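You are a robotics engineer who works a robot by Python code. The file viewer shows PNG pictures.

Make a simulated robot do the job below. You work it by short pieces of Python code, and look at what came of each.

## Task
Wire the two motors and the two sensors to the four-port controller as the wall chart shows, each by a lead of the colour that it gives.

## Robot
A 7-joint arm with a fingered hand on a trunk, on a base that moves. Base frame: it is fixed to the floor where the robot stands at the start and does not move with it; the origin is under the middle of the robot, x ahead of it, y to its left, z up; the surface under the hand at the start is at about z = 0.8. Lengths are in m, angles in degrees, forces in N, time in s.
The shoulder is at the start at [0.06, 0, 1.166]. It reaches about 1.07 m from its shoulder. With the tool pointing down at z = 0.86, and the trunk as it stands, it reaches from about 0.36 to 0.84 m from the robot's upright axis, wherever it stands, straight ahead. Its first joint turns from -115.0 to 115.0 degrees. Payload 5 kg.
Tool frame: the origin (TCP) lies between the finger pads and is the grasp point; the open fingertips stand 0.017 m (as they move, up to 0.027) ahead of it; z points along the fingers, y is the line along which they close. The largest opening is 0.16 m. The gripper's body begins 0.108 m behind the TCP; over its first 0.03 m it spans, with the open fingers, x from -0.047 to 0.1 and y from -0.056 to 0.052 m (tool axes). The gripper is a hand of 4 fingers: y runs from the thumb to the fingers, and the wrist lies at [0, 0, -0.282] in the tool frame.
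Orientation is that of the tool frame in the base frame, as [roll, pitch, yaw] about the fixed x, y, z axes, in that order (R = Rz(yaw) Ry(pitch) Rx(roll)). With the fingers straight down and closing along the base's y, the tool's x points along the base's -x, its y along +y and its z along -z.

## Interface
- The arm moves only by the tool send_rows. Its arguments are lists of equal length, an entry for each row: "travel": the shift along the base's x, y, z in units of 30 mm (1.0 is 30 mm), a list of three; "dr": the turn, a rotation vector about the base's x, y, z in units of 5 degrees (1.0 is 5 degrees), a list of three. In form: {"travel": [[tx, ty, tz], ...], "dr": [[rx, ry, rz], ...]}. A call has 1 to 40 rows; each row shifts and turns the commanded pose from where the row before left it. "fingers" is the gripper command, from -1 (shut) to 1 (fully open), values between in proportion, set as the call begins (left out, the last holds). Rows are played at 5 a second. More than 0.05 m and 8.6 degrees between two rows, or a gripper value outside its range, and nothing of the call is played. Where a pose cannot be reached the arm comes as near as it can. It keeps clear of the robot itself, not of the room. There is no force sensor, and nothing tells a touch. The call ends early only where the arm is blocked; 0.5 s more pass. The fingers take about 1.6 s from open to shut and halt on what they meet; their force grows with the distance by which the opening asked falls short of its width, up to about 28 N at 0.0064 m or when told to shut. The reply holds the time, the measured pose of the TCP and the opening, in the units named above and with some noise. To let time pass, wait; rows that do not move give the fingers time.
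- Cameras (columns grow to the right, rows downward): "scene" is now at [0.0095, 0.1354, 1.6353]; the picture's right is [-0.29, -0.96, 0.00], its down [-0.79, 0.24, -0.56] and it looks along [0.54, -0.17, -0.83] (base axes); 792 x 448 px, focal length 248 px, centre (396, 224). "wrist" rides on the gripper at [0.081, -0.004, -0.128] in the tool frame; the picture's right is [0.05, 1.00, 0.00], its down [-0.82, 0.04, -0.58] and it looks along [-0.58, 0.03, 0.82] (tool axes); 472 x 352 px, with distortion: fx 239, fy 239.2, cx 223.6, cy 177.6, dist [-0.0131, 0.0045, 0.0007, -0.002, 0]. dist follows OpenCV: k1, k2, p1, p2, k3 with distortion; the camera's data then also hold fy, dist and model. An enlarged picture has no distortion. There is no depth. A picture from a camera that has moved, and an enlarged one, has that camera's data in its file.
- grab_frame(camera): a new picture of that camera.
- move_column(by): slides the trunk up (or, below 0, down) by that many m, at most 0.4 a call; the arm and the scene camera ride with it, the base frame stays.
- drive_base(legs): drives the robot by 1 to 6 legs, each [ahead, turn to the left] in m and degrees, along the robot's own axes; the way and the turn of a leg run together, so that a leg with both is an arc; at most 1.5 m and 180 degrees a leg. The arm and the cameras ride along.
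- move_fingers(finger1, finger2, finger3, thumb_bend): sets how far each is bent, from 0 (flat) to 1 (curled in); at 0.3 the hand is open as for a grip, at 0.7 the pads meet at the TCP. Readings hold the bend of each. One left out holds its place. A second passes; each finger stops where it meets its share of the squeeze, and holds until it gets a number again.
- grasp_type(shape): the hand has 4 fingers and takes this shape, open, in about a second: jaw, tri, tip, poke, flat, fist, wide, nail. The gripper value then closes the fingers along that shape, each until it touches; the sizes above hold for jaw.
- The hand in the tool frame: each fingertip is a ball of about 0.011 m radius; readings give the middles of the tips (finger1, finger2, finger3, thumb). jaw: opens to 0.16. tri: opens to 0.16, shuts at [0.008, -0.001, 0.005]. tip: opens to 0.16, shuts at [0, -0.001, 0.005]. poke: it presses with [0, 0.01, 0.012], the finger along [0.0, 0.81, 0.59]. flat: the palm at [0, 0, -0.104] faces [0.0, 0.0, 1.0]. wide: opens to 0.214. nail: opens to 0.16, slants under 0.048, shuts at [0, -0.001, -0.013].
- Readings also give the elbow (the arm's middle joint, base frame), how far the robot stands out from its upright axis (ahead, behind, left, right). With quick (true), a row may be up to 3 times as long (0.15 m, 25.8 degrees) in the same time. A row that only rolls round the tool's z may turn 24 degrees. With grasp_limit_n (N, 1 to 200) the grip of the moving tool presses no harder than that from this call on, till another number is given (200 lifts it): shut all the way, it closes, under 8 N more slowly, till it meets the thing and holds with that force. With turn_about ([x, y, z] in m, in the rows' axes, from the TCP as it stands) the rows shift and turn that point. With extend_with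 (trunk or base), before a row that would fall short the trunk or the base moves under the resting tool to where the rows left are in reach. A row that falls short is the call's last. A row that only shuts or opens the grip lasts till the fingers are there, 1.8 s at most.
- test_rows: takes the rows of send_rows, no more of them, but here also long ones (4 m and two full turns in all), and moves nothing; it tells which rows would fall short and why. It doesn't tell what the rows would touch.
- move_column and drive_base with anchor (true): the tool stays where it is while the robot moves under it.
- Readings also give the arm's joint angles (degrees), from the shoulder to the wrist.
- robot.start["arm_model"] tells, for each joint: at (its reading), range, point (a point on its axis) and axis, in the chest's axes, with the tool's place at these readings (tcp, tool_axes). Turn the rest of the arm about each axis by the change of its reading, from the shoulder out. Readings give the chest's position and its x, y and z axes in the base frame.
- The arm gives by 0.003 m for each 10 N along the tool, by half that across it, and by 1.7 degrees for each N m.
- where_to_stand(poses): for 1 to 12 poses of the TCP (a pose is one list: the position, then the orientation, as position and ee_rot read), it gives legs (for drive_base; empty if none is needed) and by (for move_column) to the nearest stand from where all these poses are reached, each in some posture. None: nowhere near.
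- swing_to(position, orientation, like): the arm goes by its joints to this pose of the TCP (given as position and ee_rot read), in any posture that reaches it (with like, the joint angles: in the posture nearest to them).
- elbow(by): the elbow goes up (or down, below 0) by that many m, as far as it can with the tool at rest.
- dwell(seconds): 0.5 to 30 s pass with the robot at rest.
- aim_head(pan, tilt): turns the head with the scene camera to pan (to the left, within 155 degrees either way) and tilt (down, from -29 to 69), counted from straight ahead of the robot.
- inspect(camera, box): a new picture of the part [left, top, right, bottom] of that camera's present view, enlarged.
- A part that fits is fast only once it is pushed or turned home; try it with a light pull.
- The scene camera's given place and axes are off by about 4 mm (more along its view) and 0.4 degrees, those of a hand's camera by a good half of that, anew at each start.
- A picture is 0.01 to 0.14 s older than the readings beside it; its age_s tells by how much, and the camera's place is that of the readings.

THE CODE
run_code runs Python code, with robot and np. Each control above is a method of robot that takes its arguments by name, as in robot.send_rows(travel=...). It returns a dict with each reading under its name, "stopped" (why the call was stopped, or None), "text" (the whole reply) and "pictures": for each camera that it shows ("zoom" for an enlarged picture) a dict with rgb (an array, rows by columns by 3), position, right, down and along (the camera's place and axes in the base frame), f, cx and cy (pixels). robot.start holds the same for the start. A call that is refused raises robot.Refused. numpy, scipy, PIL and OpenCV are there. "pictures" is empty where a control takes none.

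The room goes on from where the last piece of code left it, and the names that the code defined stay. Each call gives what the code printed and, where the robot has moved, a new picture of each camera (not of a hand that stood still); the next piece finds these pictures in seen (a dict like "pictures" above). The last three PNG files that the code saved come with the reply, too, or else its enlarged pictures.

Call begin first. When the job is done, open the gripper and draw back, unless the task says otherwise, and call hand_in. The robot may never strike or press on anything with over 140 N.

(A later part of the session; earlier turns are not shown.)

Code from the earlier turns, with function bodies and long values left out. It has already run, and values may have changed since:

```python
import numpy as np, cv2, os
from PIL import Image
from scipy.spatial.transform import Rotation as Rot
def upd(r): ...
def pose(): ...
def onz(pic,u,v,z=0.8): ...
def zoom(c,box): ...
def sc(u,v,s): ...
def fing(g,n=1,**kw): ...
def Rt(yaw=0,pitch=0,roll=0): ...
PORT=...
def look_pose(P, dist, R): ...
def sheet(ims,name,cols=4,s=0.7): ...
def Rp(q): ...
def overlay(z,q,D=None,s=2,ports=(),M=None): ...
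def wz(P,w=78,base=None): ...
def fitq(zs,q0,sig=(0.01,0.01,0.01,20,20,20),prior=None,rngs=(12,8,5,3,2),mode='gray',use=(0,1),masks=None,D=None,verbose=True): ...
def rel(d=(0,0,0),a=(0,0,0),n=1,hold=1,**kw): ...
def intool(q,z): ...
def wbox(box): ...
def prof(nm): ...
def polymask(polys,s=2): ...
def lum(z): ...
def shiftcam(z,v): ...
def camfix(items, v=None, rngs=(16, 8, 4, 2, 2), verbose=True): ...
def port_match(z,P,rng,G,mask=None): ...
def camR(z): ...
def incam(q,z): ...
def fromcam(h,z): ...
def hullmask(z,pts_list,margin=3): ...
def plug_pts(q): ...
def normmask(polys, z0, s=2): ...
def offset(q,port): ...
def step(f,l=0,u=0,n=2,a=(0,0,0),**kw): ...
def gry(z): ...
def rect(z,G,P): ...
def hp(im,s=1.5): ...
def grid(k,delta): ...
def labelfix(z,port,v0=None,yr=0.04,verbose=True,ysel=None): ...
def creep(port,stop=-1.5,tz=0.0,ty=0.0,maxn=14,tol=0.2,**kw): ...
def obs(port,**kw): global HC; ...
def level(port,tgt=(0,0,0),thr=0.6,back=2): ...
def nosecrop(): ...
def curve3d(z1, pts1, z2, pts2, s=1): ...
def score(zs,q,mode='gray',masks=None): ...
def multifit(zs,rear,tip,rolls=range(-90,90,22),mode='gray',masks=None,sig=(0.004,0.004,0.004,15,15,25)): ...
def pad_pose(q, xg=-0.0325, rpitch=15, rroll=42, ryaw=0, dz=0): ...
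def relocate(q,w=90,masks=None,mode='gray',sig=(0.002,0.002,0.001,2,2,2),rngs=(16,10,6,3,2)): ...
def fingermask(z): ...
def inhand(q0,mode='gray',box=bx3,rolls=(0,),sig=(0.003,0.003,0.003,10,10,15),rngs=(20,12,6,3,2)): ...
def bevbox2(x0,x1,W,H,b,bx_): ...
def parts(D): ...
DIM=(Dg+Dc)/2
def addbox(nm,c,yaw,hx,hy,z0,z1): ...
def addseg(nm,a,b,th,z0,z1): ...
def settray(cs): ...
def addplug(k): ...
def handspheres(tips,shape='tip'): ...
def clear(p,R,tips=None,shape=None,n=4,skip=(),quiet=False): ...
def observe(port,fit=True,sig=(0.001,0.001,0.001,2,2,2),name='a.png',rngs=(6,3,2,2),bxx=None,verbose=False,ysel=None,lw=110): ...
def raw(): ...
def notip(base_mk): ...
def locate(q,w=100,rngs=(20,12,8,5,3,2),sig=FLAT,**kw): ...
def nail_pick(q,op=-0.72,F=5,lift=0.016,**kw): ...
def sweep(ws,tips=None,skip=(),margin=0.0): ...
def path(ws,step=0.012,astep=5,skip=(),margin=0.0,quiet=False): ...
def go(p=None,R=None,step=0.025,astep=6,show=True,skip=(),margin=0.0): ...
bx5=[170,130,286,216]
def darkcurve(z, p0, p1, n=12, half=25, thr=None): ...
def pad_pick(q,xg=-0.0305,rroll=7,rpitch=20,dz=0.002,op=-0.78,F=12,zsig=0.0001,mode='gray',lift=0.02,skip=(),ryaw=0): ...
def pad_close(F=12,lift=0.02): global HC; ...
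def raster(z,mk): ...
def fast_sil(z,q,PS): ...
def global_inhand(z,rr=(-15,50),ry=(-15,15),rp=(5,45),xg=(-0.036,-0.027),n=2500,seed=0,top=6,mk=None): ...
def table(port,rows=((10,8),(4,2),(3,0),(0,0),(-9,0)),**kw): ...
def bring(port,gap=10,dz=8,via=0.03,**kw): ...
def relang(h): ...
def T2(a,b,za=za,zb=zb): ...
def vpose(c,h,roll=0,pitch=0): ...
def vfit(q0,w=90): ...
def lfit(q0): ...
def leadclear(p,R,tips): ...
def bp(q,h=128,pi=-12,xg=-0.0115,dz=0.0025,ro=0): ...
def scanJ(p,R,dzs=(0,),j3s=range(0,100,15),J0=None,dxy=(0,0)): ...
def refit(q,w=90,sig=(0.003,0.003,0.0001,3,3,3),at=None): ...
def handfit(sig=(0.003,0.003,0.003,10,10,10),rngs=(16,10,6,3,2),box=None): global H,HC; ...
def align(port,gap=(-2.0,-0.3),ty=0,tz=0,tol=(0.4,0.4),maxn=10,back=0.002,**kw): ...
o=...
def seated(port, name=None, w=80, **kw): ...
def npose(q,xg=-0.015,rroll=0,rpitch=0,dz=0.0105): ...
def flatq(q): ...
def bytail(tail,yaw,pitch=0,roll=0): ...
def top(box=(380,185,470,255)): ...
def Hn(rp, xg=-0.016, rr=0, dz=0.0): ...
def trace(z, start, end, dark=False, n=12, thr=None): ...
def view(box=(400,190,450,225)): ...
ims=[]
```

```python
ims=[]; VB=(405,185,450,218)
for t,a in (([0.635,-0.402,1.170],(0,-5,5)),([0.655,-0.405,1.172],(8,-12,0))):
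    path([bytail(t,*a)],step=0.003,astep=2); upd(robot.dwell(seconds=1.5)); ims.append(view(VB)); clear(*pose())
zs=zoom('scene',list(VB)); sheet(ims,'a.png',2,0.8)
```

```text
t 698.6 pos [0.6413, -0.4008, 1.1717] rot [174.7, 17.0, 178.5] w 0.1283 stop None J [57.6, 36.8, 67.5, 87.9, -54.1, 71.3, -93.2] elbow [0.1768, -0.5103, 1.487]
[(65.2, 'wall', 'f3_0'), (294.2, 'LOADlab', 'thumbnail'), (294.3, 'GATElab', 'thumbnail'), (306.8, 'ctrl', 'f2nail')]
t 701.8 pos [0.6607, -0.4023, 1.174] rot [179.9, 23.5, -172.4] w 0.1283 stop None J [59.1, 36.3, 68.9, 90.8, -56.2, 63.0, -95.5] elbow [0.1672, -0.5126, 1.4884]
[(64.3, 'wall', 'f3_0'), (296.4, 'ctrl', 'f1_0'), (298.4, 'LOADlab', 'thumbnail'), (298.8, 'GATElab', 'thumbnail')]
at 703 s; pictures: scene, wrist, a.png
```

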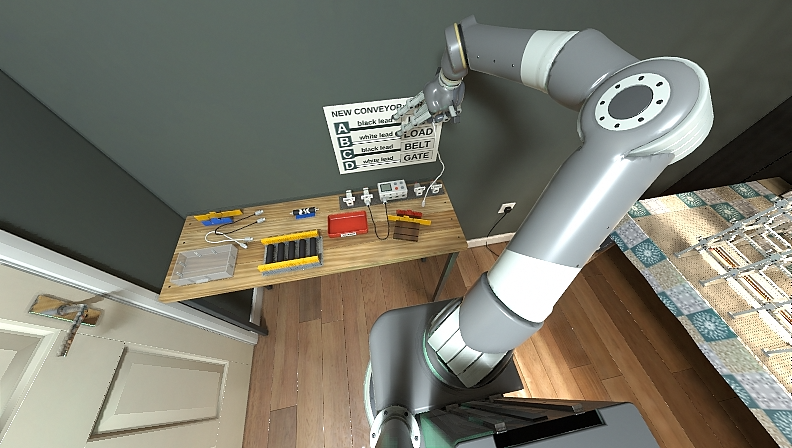

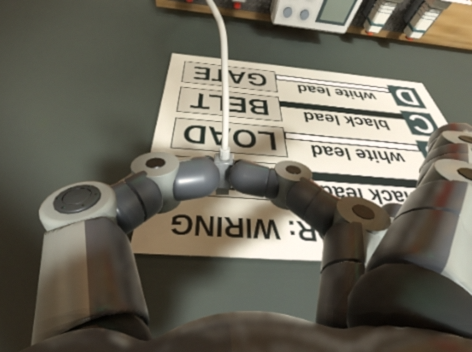

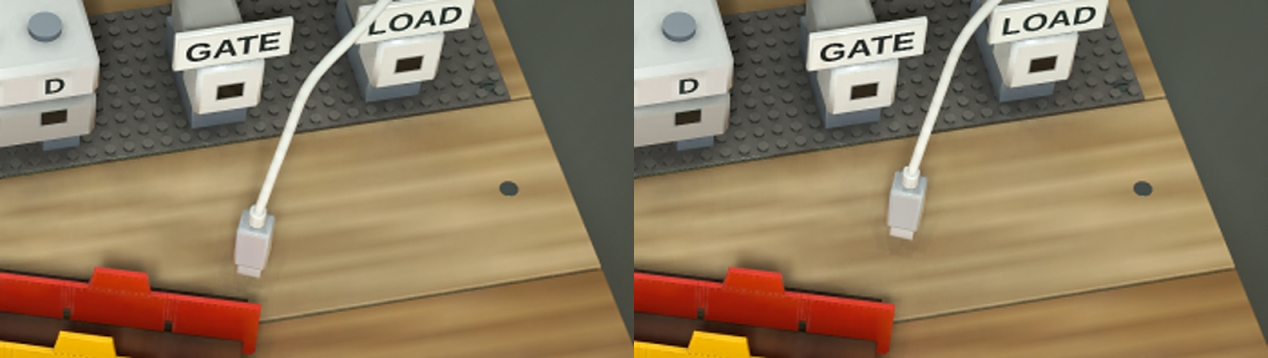

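```python
def SP(zs,u,v,zz,s=1): return onz(zs,*sc(u,v,s),zz)
g=SP(zs,864-634,91,0.8361,0.8); print('gate',g,PORT['GATE']); SO=PORT['GATE']-g
print('shadow',SP(zs,898-634,249,0.80,0.8)+SO,'nose',SP(zs,901-634,237,0.806,0.8)+SO,'plate edge',SP(zs,900-634,132,0.80,0.8)+SO,'red end',SP(zs,893-634,306,0.836,0.8)+SO)
ims=[]
path([bytail([0.683,-0.402,1.172],8,-14,0)],step=0.003,astep=2); upd(robot.dwell(seconds=1.5)); ims.append(view(VB)); clear(*pose())
sheet(ims,'a.png',1,1)
```

```text
gate [ 0.6415 -0.38    0.8361] [ 0.6458 -0.3834  0.8361]
shadow [ 0.5927 -0.3907  0.8   ] nose [ 0.594  -0.3916  0.806 ] plate edge [ 0.6526 -0.4025  0.8   ] red end [ 0.5393 -0.3756  0.836 ]
t 706.0 pos [0.6896, -0.4019, 1.1737] rot [179.5, 25.8, -172.7] w 0.1283 stop None J [56.2, 39.1, 67.7, 87.3, -58.2, 61.7, -94.6] elbow [0.1879, -0.5127, 1.4766]
[(37.0, 'wall', 'f3_0'), (294.6, 'ctrl', 'f1_0'), (300.3, 'GATElab', 'f1_0'), (300.8, 'LOADlab', 'thumbnail')]
at 708 s; pictures: scene, wrist, a.png
```

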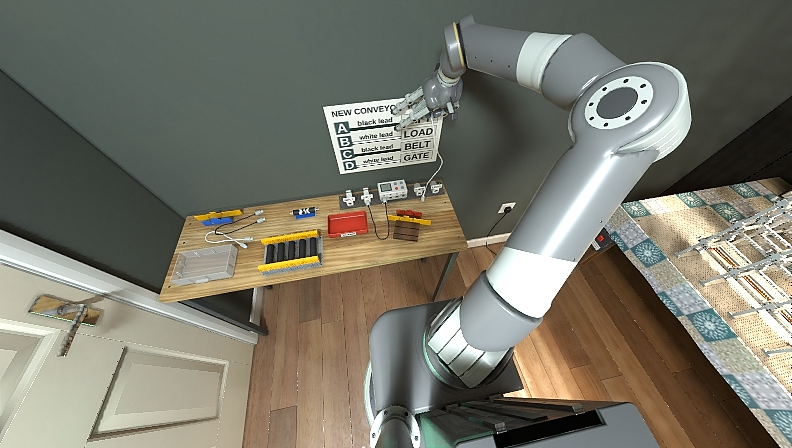

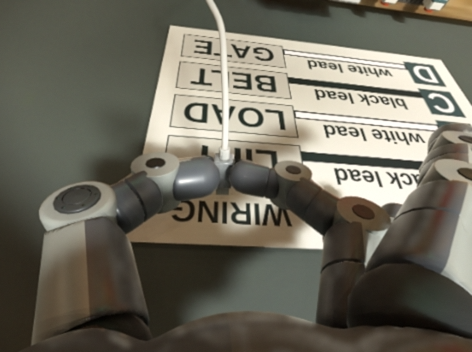

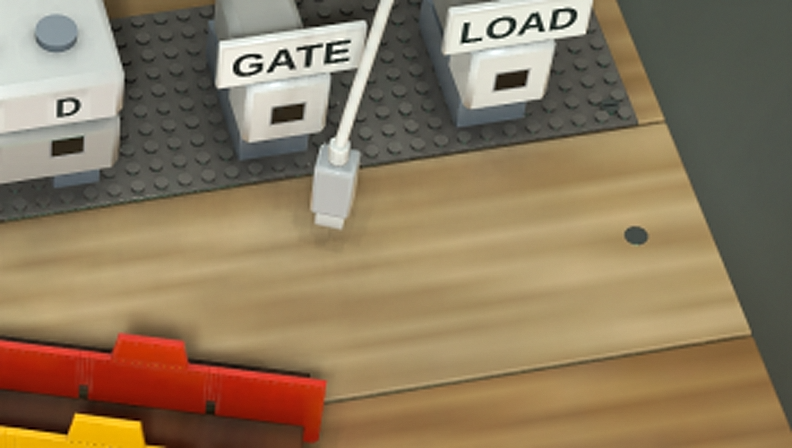

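```python
ims=[]
for t,a in (([0.683,-0.385,1.172],(8,-14,0)),([0.675,-0.386,1.163],(8,-14,0)),([0.645,-0.392,1.148],(8,-14,0)),([0.625,-0.40,1.13],(8,-10,0))):
    path([bytail(t,*a)],step=0.003,astep=2); upd(robot.dwell(seconds=0.8)); ims.append(view(VB))
sheet(ims,'a.png',2,0.8)
```

```text
t 709.4 pos [0.6893, -0.3821, 1.1751] rot [-179.9, 26.0, -172.3] w 0.1283 stop None J [54.1, 38.2, 67.0, 87.9, -58.6, 61.5, -92.3] elbow [0.189, -0.5064, 1.4815]
t 711.6 pos [0.6793, -0.3836, 1.1641] rot [180.0, 25.5, -172.5] w 0.1283 stop None J [55.7, 37.7, 67.4, 90.5, -58.1, 59.8, -91.4] elbow [0.1827, -0.5066, 1.4841]
t 714.9 pos [0.6501, -0.3913, 1.1508] rot [179.6, 26.1, -172.6] w 0.1283 stop None J [62.0, 35.9, 70.7, 97.7, -56.9, 54.8, -88.8] elbow [0.1563, -0.5155, 1.4947]
t 718.2 pos [0.6313, -0.3983, 1.134] rot [-179.9, 22.1, -172.2] w 0.1283 stop None J [62.0, 35.8, 69.5, 98.8, -56.7, 57.8, -90.8] elbow [0.1602, -0.5175, 1.4902]
at 719 s; pictures: scene, wrist, a.png
```

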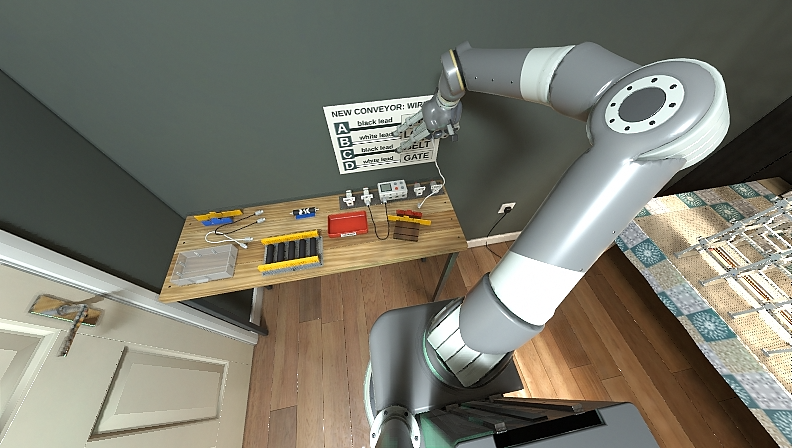

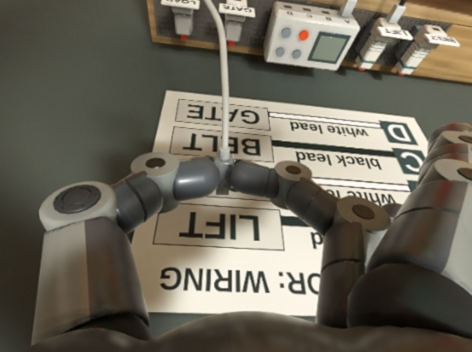

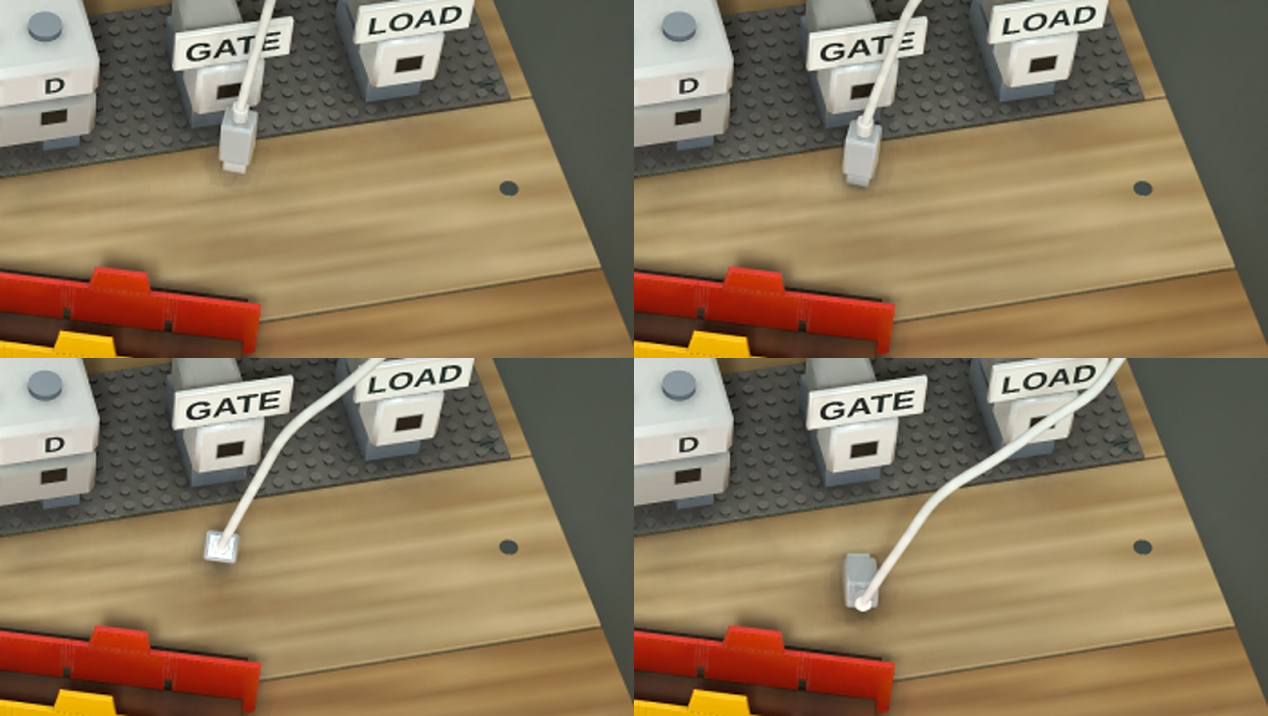

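```python
ims=[]; VB=(398,188,448,223)
for t,a in (([0.63,-0.385,1.08],(0,0,8)),([0.612,-0.365,1.01],(-10,10,15)),([0.605,-0.36,0.96],(-10,10,12)),([0.60,-0.355,0.92],(-8,8,10))):
    path([bytail(t,*a)],step=0.006,astep=3); rel(); ims.append(view(VB))
sheet(ims,'a.png',2,0.8)
```

```text
t 721.5 pos [0.6358, -0.3845, 1.0795] rot [171.6, 11.5, 177.9] w 0.1283 stop None J [53.5, 43.9, 62.8, 90.6, -54.8, 67.4, -89.5] elbow [0.2109, -0.5287, 1.4524]
t 725.1 pos [0.6203, -0.3655, 1.0097] rot [164.9, 1.2, 166.4] w 0.1283 stop None J [51.0, 51.0, 59.1, 89.7, -51.3, 67.7, -80.5] elbow [0.2392, -0.544, 1.4149]
t 727.9 pos [0.6114, -0.3606, 0.9617] rot [168.4, 1.5, 167.4] w 0.1283 stop None J [48.3, 53.0, 56.0, 92.7, -55.5, 63.1, -75.2] elbow [0.2532, -0.5364, 1.4023]
t 730.4 pos [0.6046, -0.3546, 0.9206] rot [170.3, 3.4, 169.4] w 0.1283 stop None J [46.3, 54.1, 52.9, 96.4, -58.3, 55.9, -70.7] elbow [0.2648, -0.5344, 1.3921]
at 731 s; pictures: scene, wrist, a.png
```

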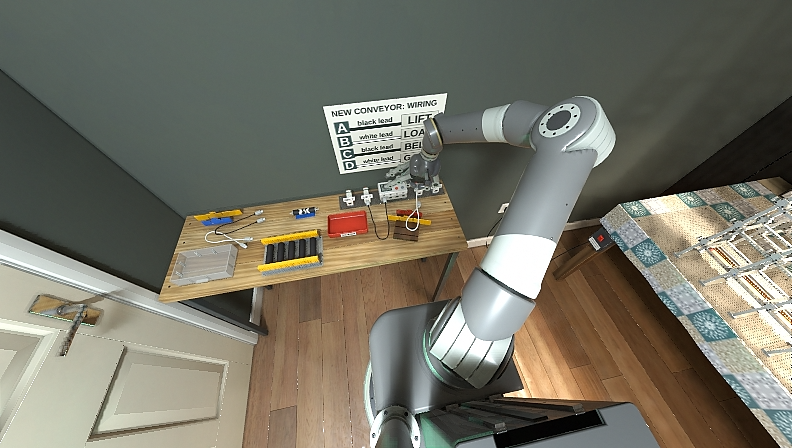

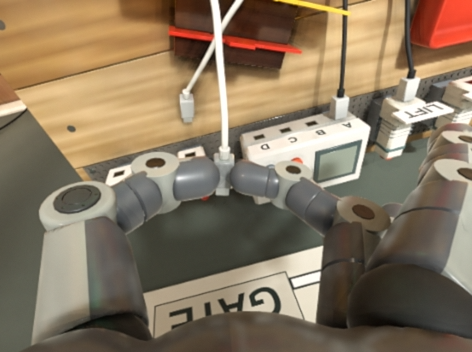

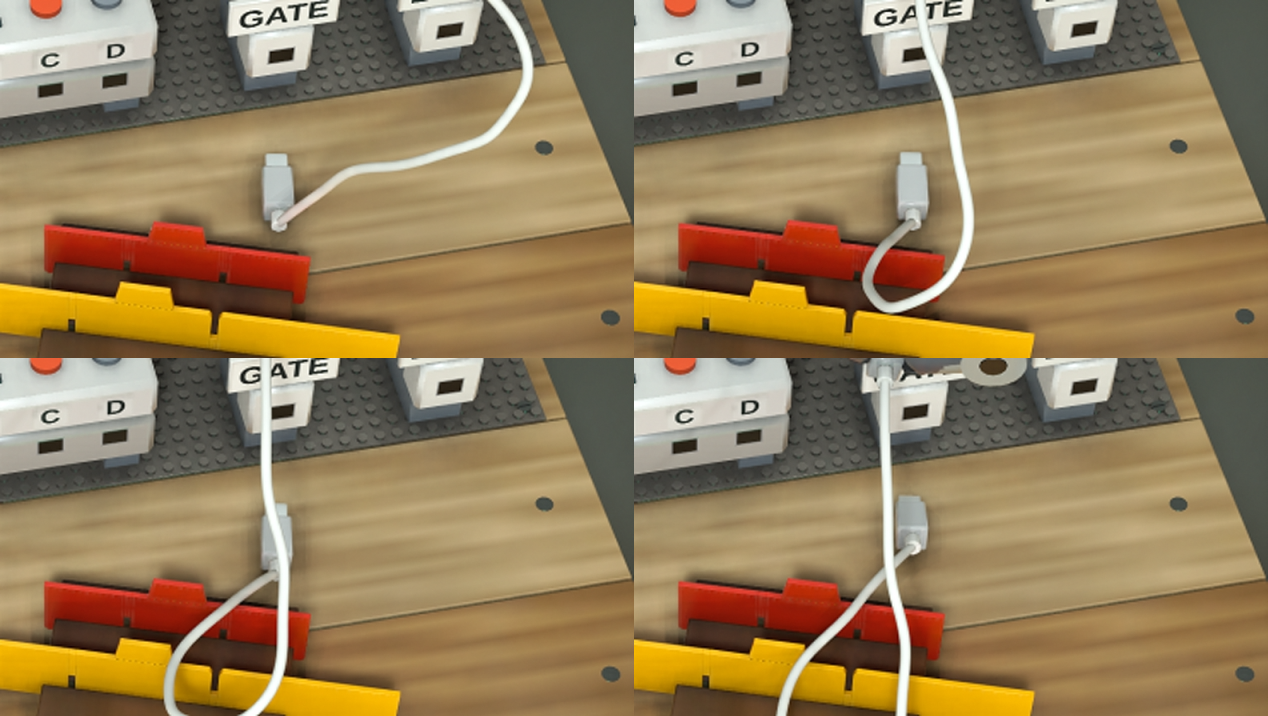

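```python
ims=[]; VB=(390,188,450,236)
for t,a in (([0.60,-0.32,0.89],(0,5,8)),([0.597,-0.288,0.865],(8,0,6)),([0.593,-0.290,0.843],(10,0,4))):
    path([bytail(t,*a)],step=0.005,astep=3); rel(); ims.append(view(VB))
ims.append(wbox([60,0,380,240])['rgb'])
sheet(ims,'a.png',2,0.9)
```

```text
t 733.4 pos [0.6068, -0.3173, 0.8911] rot [171.7, 6.8, 178.0] w 0.1283 stop None J [41.8, 55.7, 50.9, 98.4, -62.2, 50.0, -69.8] elbow [0.2852, -0.5178, 1.3829]
t 736.1 pos [0.6042, -0.2889, 0.8649] rot [173.8, 11.5, -173.7] w 0.1283 stop None J [38.6, 56.2, 49.0, 102.5, -69.0, 42.1, -65.3] elbow [0.2936, -0.5044, 1.3802]
t 737.9 pos [0.5981, -0.2849, 0.8454] rot [175.8, 12.0, -171.2] w 0.1283 stop None J [36.2, 56.5, 46.0, 103.7, -72.1, 39.3, -62.3] elbow [0.2996, -0.4959, 1.3775]
at 738 s; pictures: scene, wrist, a.png
```

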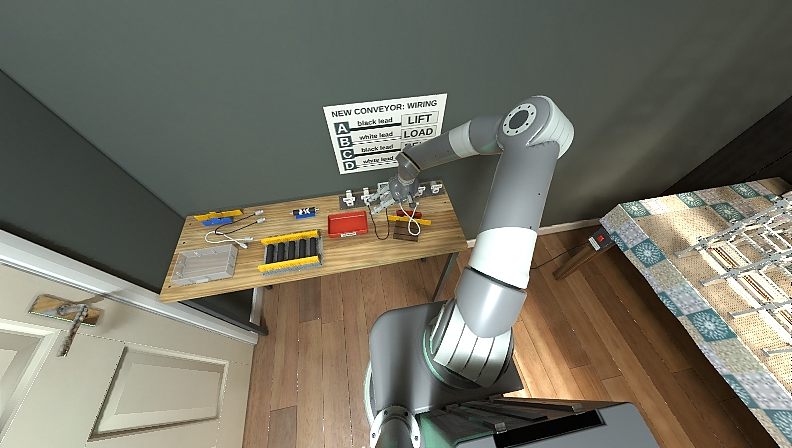

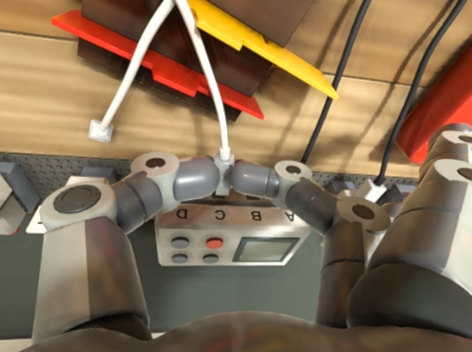

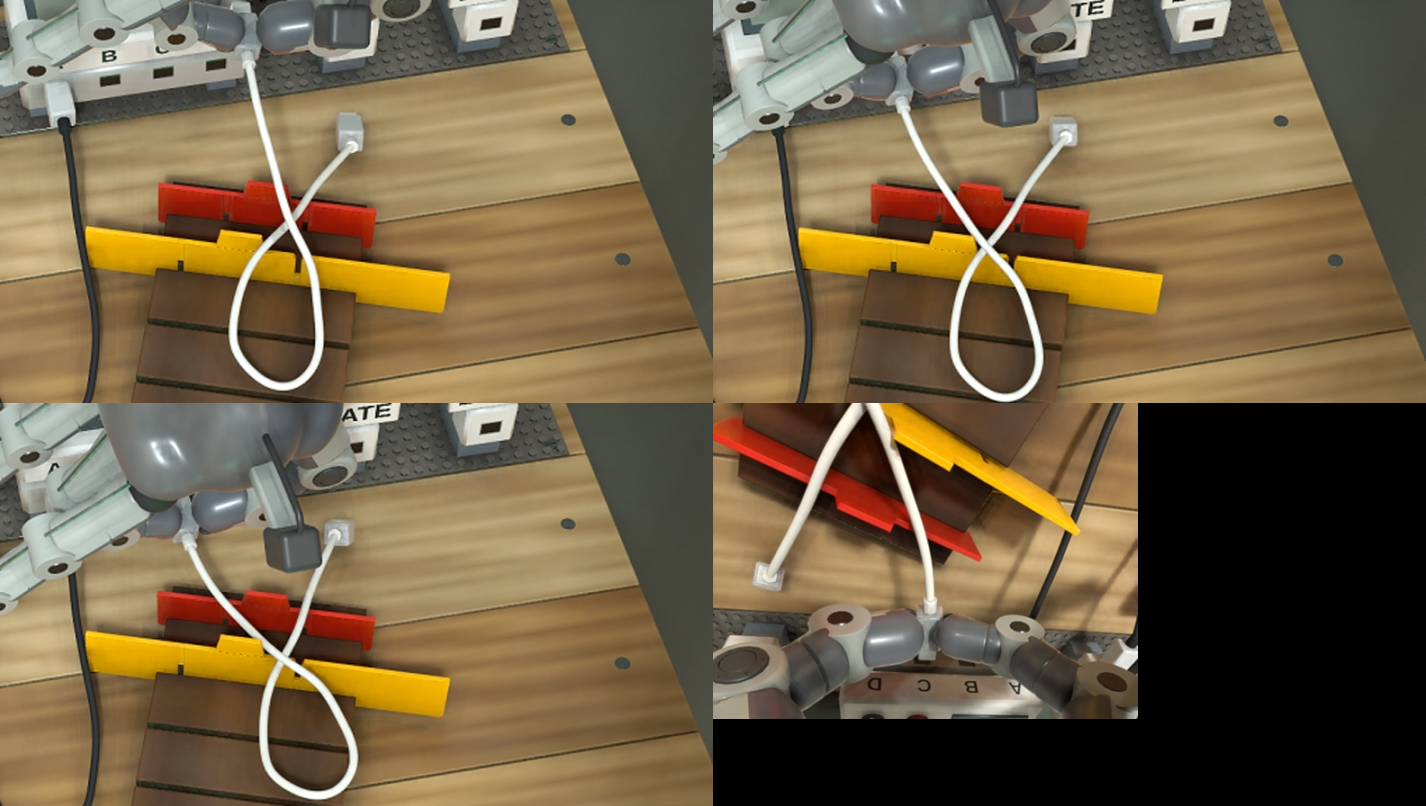

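```python
path([bytail([0.594,-0.290,0.834],20,15,8)],step=0.004,astep=3); rel(); clear(*pose())
ims=[view(VB)]
fing(-0.7,3); rel([0,0,0.05],n=5); rel([-0.01,0.0,0.03],n=2); ims.append(view(VB)); ims.append(wbox([100,40,350,230])['rgb'])
sheet(ims,'a.png',2,0.9)
```

```text
t 740.5 pos [0.5999, -0.2874, 0.8316] rot [172.4, -3.6, -161.7] w 0.1283 stop None J [32.2, 66.0, 47.8, 85.0, -63.9, 66.1, -96.4] elbow [0.3371, -0.4829, 1.3187]
[(6.5, 'bootLIFT', 'f3_0'), (9.6, 'GATElab', 'thumbdrum2'), (9.7, 'plugLIFT', 'f3_0'), (10.6, 'ctrl', 'thumb1')]
g -0.7 w 0.0238 bend [0.08, 0.69, 0.02, 0.55] tips [[0.0297, 0.1145, -0.007], [0.0002, 0.0227, -0.0121], [-0.0303, 0.1252, -0.0159], [0.0005, -0.0249, -0.0141]]
at 745 s; pictures: scene, wrist, a.png
```

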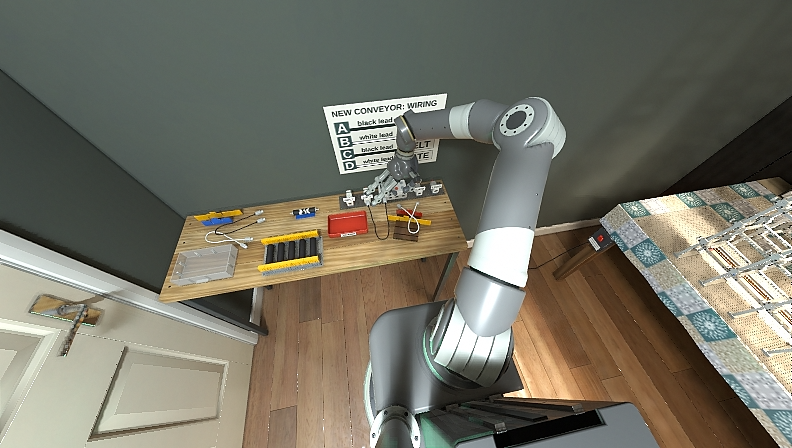

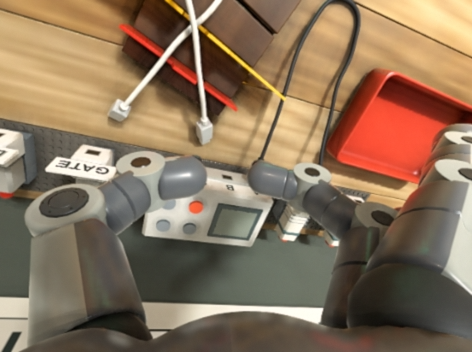

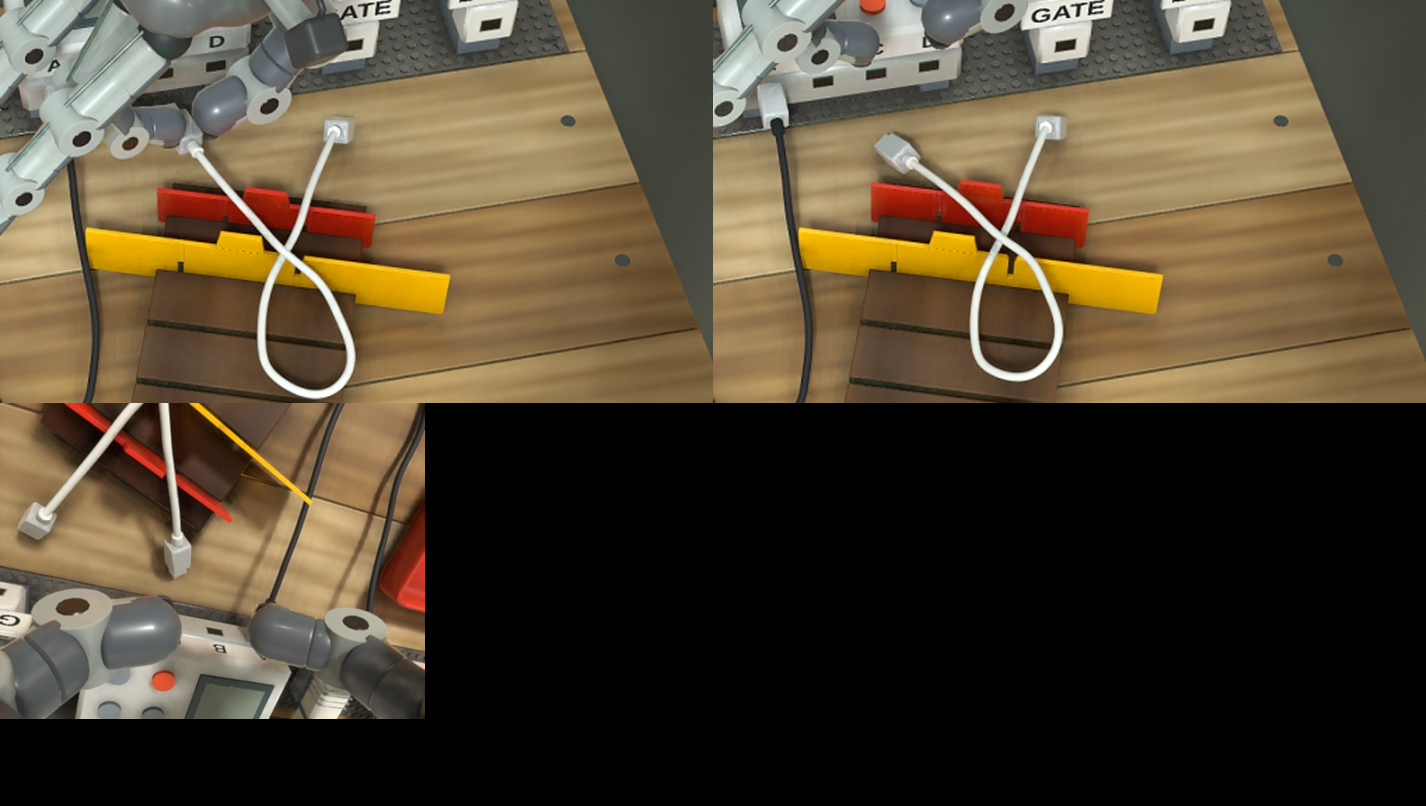

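```python
rel([0,0,0.02],n=2); upd(robot.grasp_type(shape='tip')); fing(-0.2,1)
Pq=np.array([0.595,-0.362,0.818])
Rl=Rt(0,-5,8); go(look_pose(Pq,0.235,Rl)+[0,0.018,0],Rl); rel(); z1=wz(Pq,80)
go(pose()[0]+[0.0,-0.04,0.0],Rl); rel(); z2=wz(Pq,80)
sheet([z1['rgb'],z2['rgb']],'a.png',2,1.3)
```

```text
g -0.2 w 0.0645 bend [0.01, 0.54, 0.01, 0.54] tips [[0.0296, 0.1248, -0.0148], [-0.0002, 0.042, 0.0063], [-0.0303, 0.1252, -0.0159], [-0.0005, -0.0453, 0.0046]]
t 750.6 pos [0.546, -0.3536, 0.8858] rot [172.1, -4.9, 179.9] w 0.0642 stop None J [45.2, 55.7, 50.5, 98.5, -58.4, 62.7, -82.5] elbow [0.2729, -0.5346, 1.3841]
t 752.0 pos [0.5472, -0.3967, 0.8855] rot [171.6, -4.7, -179.8] w 0.0641 stop None J [48.7, 56.2, 49.8, 96.8, -57.9, 63.9, -88.6] elbow [0.2608, -0.553, 1.38]
at 753 s; pictures: scene, wrist, a.png
```

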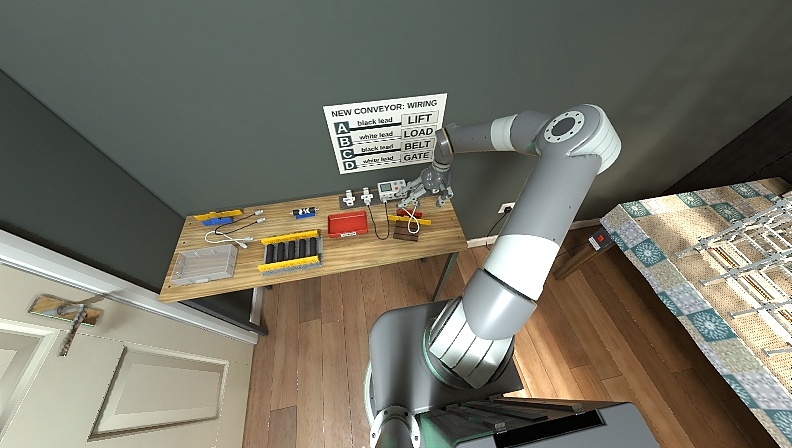

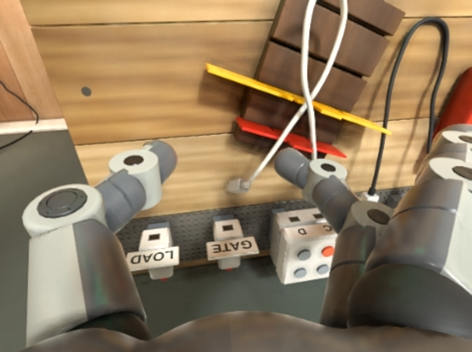

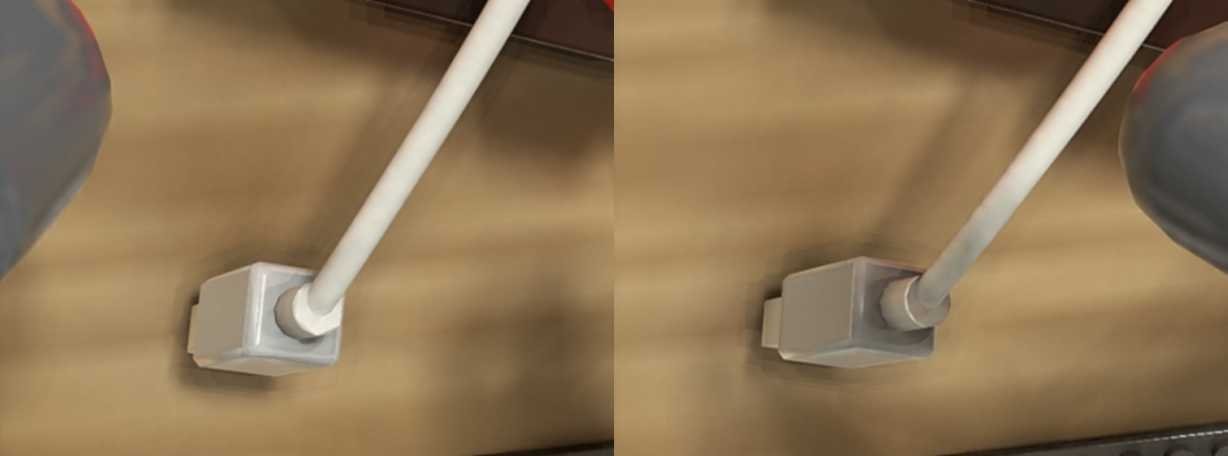

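```python
def axfit(zs,bootend,tipguess,ydirs,mode='col',sig=(0.004,0.004,0.004,25,12,25)):
    ax=tipguess-bootend; ax/=np.linalg.norm(ax); out=[]
    for yv in ydirs:
        yv=np.array(yv,float); yv-=ax*(yv@ax); yv/=np.linalg.norm(yv); Rq=np.c_[ax,yv,np.cross(ax,yv)]
        q0=np.r_[bootend+ax*0.029,Rot.from_matrix(Rq).as_euler('ZYX',degrees=True)]
        try:
            qq=fitq(zs,q0,sig,rngs=(16,10,6,3,2),mode=mode,verbose=False); out.append((score(zs,qq,mode,None),qq)); print(round(out[-1][0],2),np.round(qq,4),Rp(qq).T[:2].round(2).tolist())
        except Exception as e: print(e)
    return max(out,key=lambda t:t[0])[1]
a=T2((320,310),(928,300),z1,z2); print(a)
t=onz(z2,*sc(775-o if False else 775-614,322,1.3),0.803); print(t,np.linalg.norm(t-a[0]))
o=614
a=T2((320,310),(928,300),z1,z2); print(a,np.linalg.norm(t-a[0]))
qL=axfit([z1,z2],a[0],t+[0,0.004,0],[(0.2,1,0),(-0.2,1,0),(1,0.2,0),(1,-0.2,0)])
sheet([overlay(z1,qL,s=1),overlay(z2,qL,s=1)],'a.png',2,1.3)
```

```text
(array([ 0.5182, -0.3728,  0.9556]), [0.000638476181962821, 0.0006384761819629786])
[ 0.618  -0.3787  0.803 ] 0.18239723275433947
(array([ 0.6013, -0.3629,  0.8255]), [0.0003030461077949845, 0.0003030461077948507]) 0.032247383309512004
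0.55 [  0.6175  -0.3729   0.8046 -31.4807  47.6402 -14.997 ] [[0.57, -0.35, -0.74], [0.34, 0.92, -0.17]]
0.39 [  0.6158  -0.3727   0.803  -34.77    58.7766 -39.4477] [[0.43, -0.3, -0.86], [-0.01, 0.94, -0.33]]
0.42 [  0.6183  -0.3732   0.7999 -38.9522  54.7865  51.6894] [[0.45, -0.36, -0.82], [0.89, 0.08, 0.45]]
0.52 [  0.6183  -0.3733   0.803  -36.359   46.4561  69.8632] [[0.55, -0.41, -0.72], [0.75, -0.13, 0.65]]
at 753 s; pictures: a.png
```

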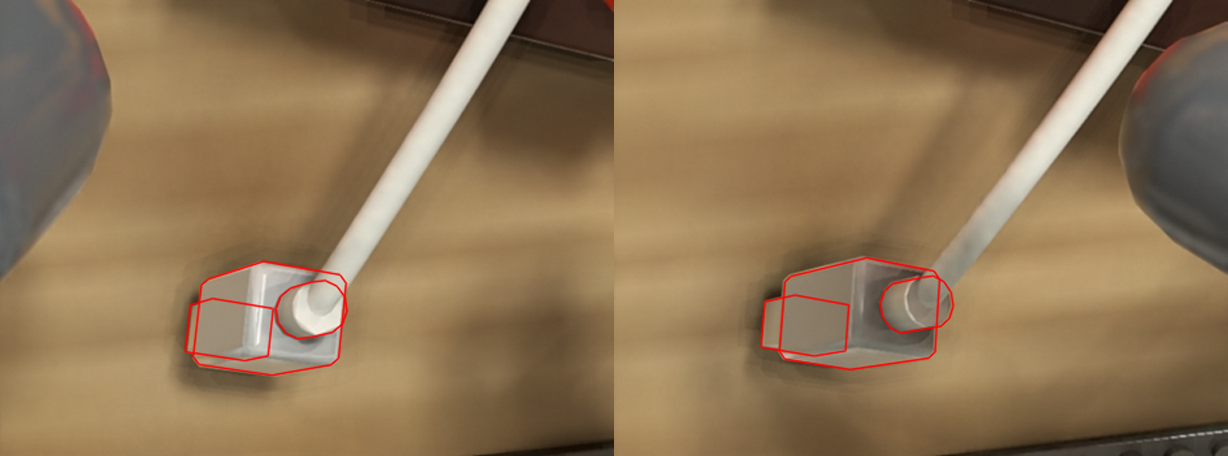

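```python
def onfloor(q,zf=0.8002):
    P=np.vstack(parts(DIM)[:2])@Rp(q).T+q[:3]; qq=np.array(q); qq[2]+=zf-P[:,2].min(); return qq
def slide(z,q,q2):  # move along the camera ray to the height of q2
    d=q[:3]-z['position']; qq=np.array(q); qq[:3]=q[:3]+d*(q2[2]-q[2])/d[2]; return qq
print([len(p) for p in parts(DIM)])
for it in range(2):
    qL=fitq(z2,slide(z2,qL,onfloor(qL)),(0.002,0.002,0.0001,8,8,8),rngs=(6,3,2),mode='col')
tip=qL[:3]+Rp(qL)[:,0]*0.0091; print('tip',tip,'body',qL[:3]-Rp(qL)[:,0]*0.016)
Image.fromarray(overlay(z2,qL)).save('a.png')
TO4=[[0.03,0.125,-0.015],[0,0.034,0.006],[-0.03,0.125,-0.015],[0,-0.036,0.004]]
def straight(tip,h,pi,back=0.0255): return tip-Rp(np.r_[0,0,0,h,pi,0])[:,0]*back
for h,pi,ro in ((8,0,7),(10,-8,8),(12,-8,6),(15,-10,6),(5,0,8)):
    pg,Rg=vpose(straight(tip,h,qL[4]),h,ro,pi); print(h,pi,ro,pg,end=' '); clear(pg,Rg,tips=TO4,shape='tip')
```

```text
[24, 24, 24]
q [ 0.6144 -0.3739  0.8091] [-29.3  48.5 -14. ] n 101 med 0.2 sd [0.08 0.05 0.1 ] [0.4 0.2 0.5]
q [ 0.6144 -0.3739  0.8091] [-29.2  48.5 -14. ] n 101 med 0.19 sd [0.08 0.05 0.1 ] [0.4 0.2 0.5]
tip [ 0.6196 -0.3768  0.8022] body [ 0.6051 -0.3687  0.821 ]
8 0 7 [ 0.603  -0.3795  0.8264] [(1.1, 'table', 'thumbnail'), (8.1, 'ctrl', 'f3_drum1'), (12.5, 'plugA', 'f3_0'), (12.9, 'red', 'f1_0')]
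10 -8 8 [ 0.6038 -0.38    0.8264] [(0.6, 'table', 'thumbnail'), (4.2, 'ctrl', 'f3_drum1'), (11.2, 'plugA', 'f3_0'), (12.2, 'LOADlab', 'thumbdrum2')]
12 -8 6 [ 0.6039 -0.3804  0.8264] [(1.9, 'table', 'thumbnail'), (7.6, 'ctrl', 'f3_drum1'), (8.5, 'plugA', 'f3_0'), (8.8, 'LOADlab', 'thumbdrum2')]
15 -10 6 [ 0.6042 -0.3812  0.8264] [(2.0, 'table', 'thumbnail'), (2.3, 'LOADlab', 'thumbdrum2'), (4.2, 'LOAD', 'thumbdrum2'), (9.8, 'plugA', 'f3_0')]
5 0 8 [ 0.6028 -0.3787  0.8264] [(0.4, 'table', 'thumbnail'), (3.0, 'ctrl', 'f3_0'), (13.7, 'red', 'f1_0'), (14.6, 'plugA', 'f3_0')]
at 753 s; pictures: a.png
```

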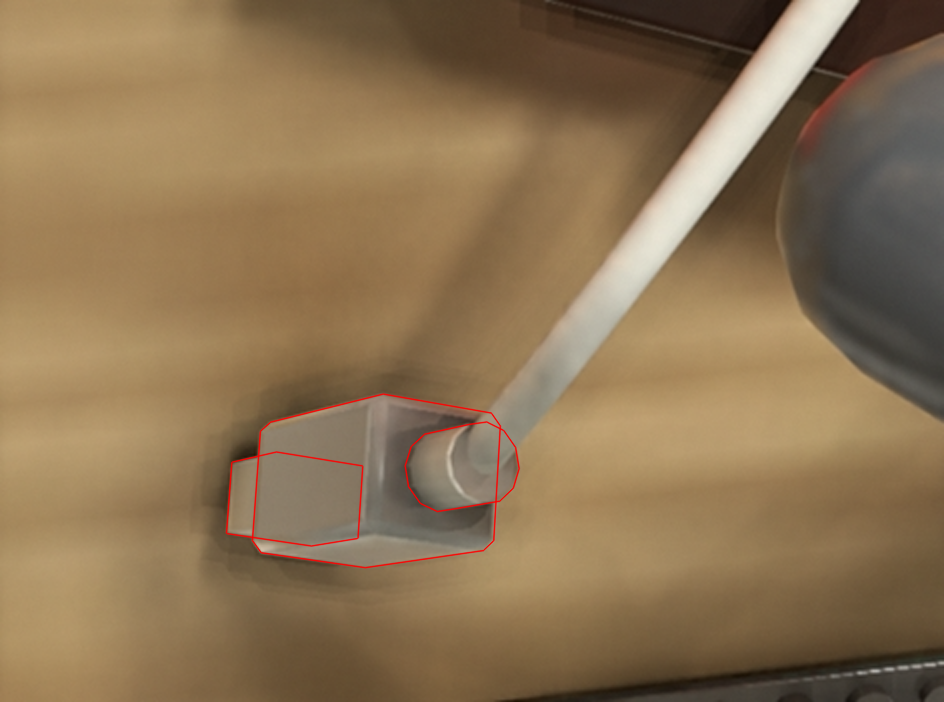

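```python
fing(-0.42,1)
cT=straight(tip,6,qL[4])+[0.0005,0,0.001]; pg,Rg=vpose(cT,8,6,-3)
go(pg+[0,0.004,0.028],Rg); rel()
def refit2(q,**kw): return refit(q,sig=(0.003,0.003,0.0001,6,4,6),**kw)
z,qL=refit2(qL); ims=[overlay(z,qL,s=1)]; tip=qL[:3]+Rp(qL)[:,0]*0.0091
cT=straight(tip,6,qL[4])+[0.0005,0,0.001]; pg,Rg=vpose(cT,8,6,-3); d=pg-pose()[0]; print(d); rel(d+[0,0.002,0.009],n=4)
z,qL=refit2(qL); ims.append(overlay(z,qL,s=1)); tip=qL[:3]+Rp(qL)[:,0]*0.0091
cT=straight(tip,6,qL[4])+[0.0005,0,0.001]; pg,Rg=vpose(cT,8,6,-3); d=pg-pose()[0]; print(d); rel(d*[0.7,0.7,1],n=3)
z,qL=refit2(qL); ims.append(overlay(z,qL,s=1)); print(pg-pose()[0]); sheet(ims,'a.png',3,0.9)
```

```text
g -0.42 w 0.0463 bend [0.04, 0.59, 0.04, 0.58] tips [[0.0302, 0.12, -0.0112], [-0.0009, 0.0337, 0.0061], [-0.0299, 0.12, -0.0115], [0.0001, -0.0348, 0.0039]]
t 755.1 pos [0.6038, -0.3748, 0.856] rot [174.0, -3.1, -172.5] w 0.0469 stop None J [40.0, 62.9, 47.5, 86.0, -63.2, 66.5, -93.6] elbow [0.3083, -0.5222, 1.3382]
score 0.95 [  0.613   -0.3734   0.809  -29.0365  48.771  -14.0304]
[-0.0019 -0.0036 -0.0286]
score 0.93 [  0.6133  -0.3736   0.809  -28.9319  48.8304 -14.2469]
[ 0.0014 -0.0029 -0.0076]
score 0.94 [  0.6136  -0.3738   0.809  -29.4125  48.5011 -14.2216]
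[-0.0009  0.0001 -0.0004]
at 758 s; pictures: scene, wrist, a.png
```

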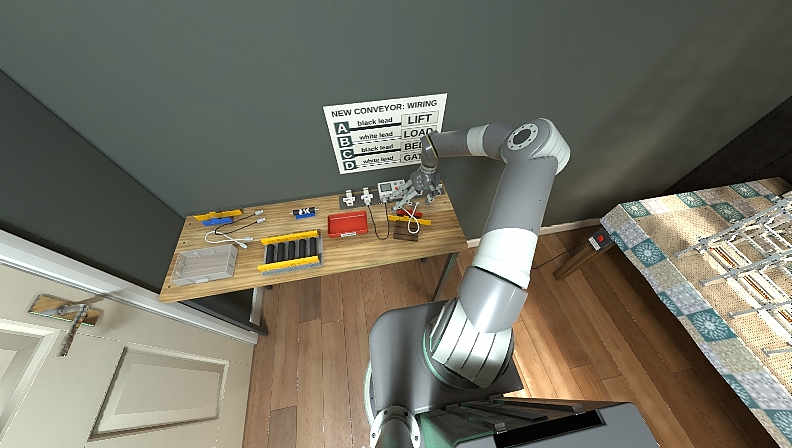

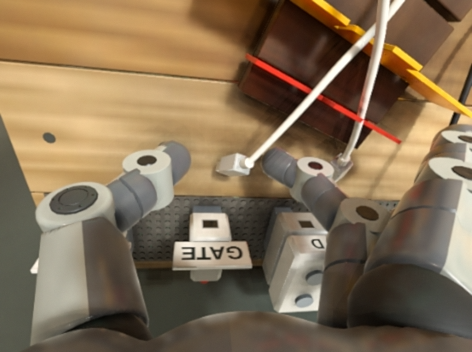

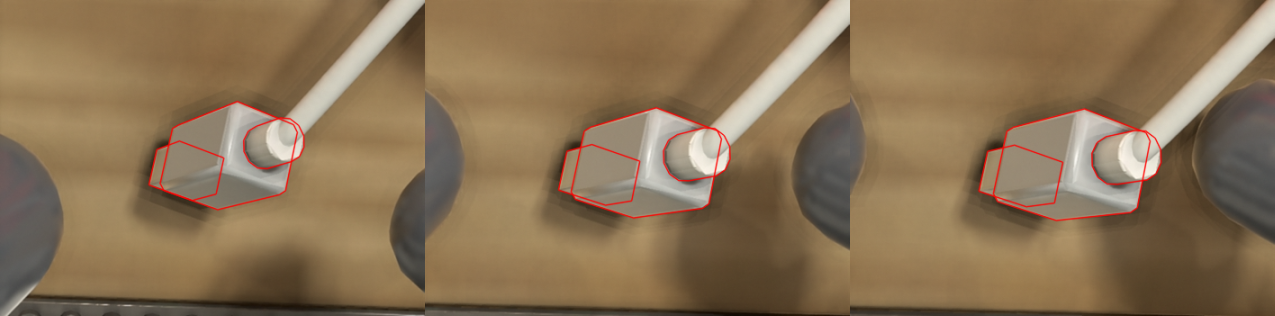

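```python
ims=[]
for g in (-0.58,-0.7,-0.78):
    fing(g,2,grasp_limit_n=4); ims.append(wbox(bx5)['rgb'])
sheet(ims,'a.png',3,0.9)
```

```text
g -0.58 w 0.0319 bend [0.04, 0.62, 0.04, 0.62] tips [[0.0298, 0.1207, -0.0109], [0.0002, 0.0264, 0.0054], [-0.0302, 0.121, -0.012], [-0.0004, -0.0292, 0.0042]]
g -0.7 w 0.0241 bend [0.02, 0.64, 0.04, 0.64] tips [[0.0302, 0.1243, -0.0136], [-0.0003, 0.0218, 0.0058], [-0.0302, 0.121, -0.012], [-0.0003, -0.0263, 0.0038]]
g -0.78 w 0.0176 bend [0.03, 0.67, 0.05, 0.65] tips [[0.0296, 0.1234, -0.0133], [0.0003, 0.0161, 0.0061], [-0.0302, 0.1195, -0.0098], [-0.0003, -0.0225, 0.0037]]
at 762 s; pictures: scene, wrist, a.png
```

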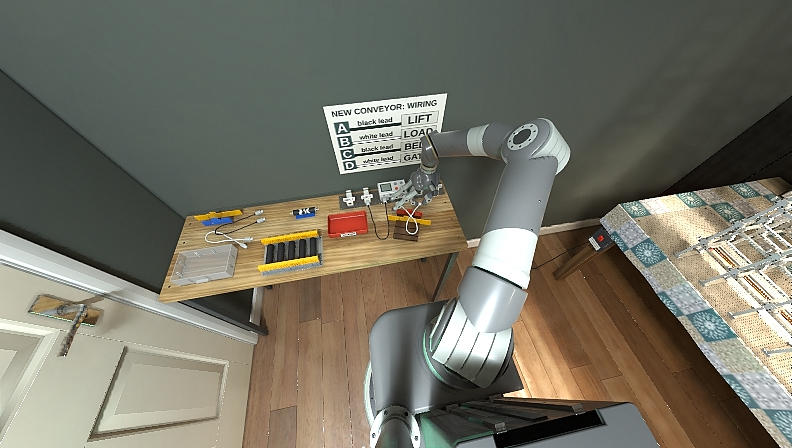

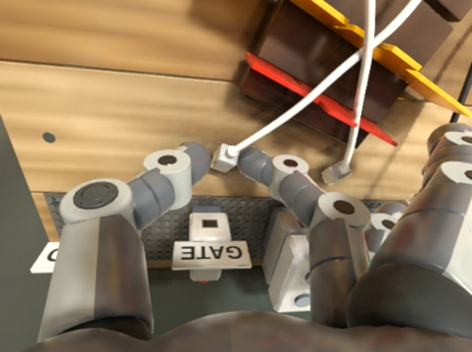

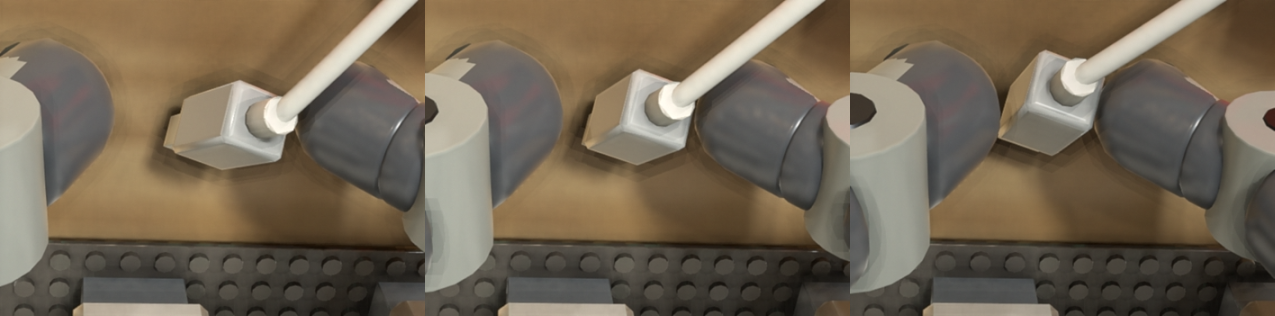

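```python
z=wbox(bx5); mk=fingermask(z)
def search(z,q0,n=40,sd=(0.002,0.002,0,15,8,15),floor=0.8002,seed=0,mk=None,top=3):
    rng=np.random.default_rng(seed); out=[]; mk=mk or fingermask(z)
    for i in range(n):
        qq=np.array(q0)+rng.normal(size=6)*sd
        if floor: qq=slide(z,qq,onfloor(qq,floor))
        try:
            qq=fitq(z,qq,(0.004,0.004,0.0003 if floor else 0.003,15,10,15),rngs=(14,8,4,2),mode='col',masks=[mk],verbose=False); out.append((score([z],qq,'col',[mk]),qq))
        except Exception as e: pass
    out.sort(key=lambda t:-t[0])
    for s_,qq in out[:top]: print(round(s_,2),np.round(qq,4),'rel',relang(intool(qq,z)),'y',Rp(qq)[:,1].round(2))
    return out[0][1]
be=onz(z,*sc(1078-850,72,0.9),0.826); fr=onz(z,*sc(1040-850,128,0.9),0.807); d=fr-be; print(be,fr,np.linalg.norm(d))
q0=np.r_[fr,np.degrees(np.arctan2(d[1],d[0])),-np.degrees(np.arcsin(d[2]/np.linalg.norm(d))),-15]; print(q0)
qL=search(z,q0,n=25); Image.fromarray(overlay(z,qL)).save('a.png'); c=z['tcp']+z['R']@(z['tips'][1]*0.53+z['tips'][3]*0.47); print('pinch in plug',Rp(qL).T@(c-qL[:3])*1000)
```

```text
[ 0.5912 -0.3759  0.826 ] [ 0.6134 -0.3768  0.807 ] 0.02919422139457935
[  0.6134  -0.3768   0.807   -2.1469  40.603  -15.    ]
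0.96 [ 0.6108 -0.3791  0.8091 -8.2789 44.5494  5.2712] rel [-12.1  15.3  41.7] y [0.21 0.98 0.07]
0.84 [ 0.6115 -0.3789  0.8077 -8.2718 44.3199  5.0947] rel [-11.9  15.3  41.5] y [0.2  0.98 0.06]
0.72 [ 0.6115 -0.379   0.808  -8.5689 43.6809  4.5183] rel [-11.4  15.6  40.9] y [0.2  0.98 0.06]
pinch in plug [-14.8627  -1.3291   5.0034]
at 762 s; pictures: a.png
```

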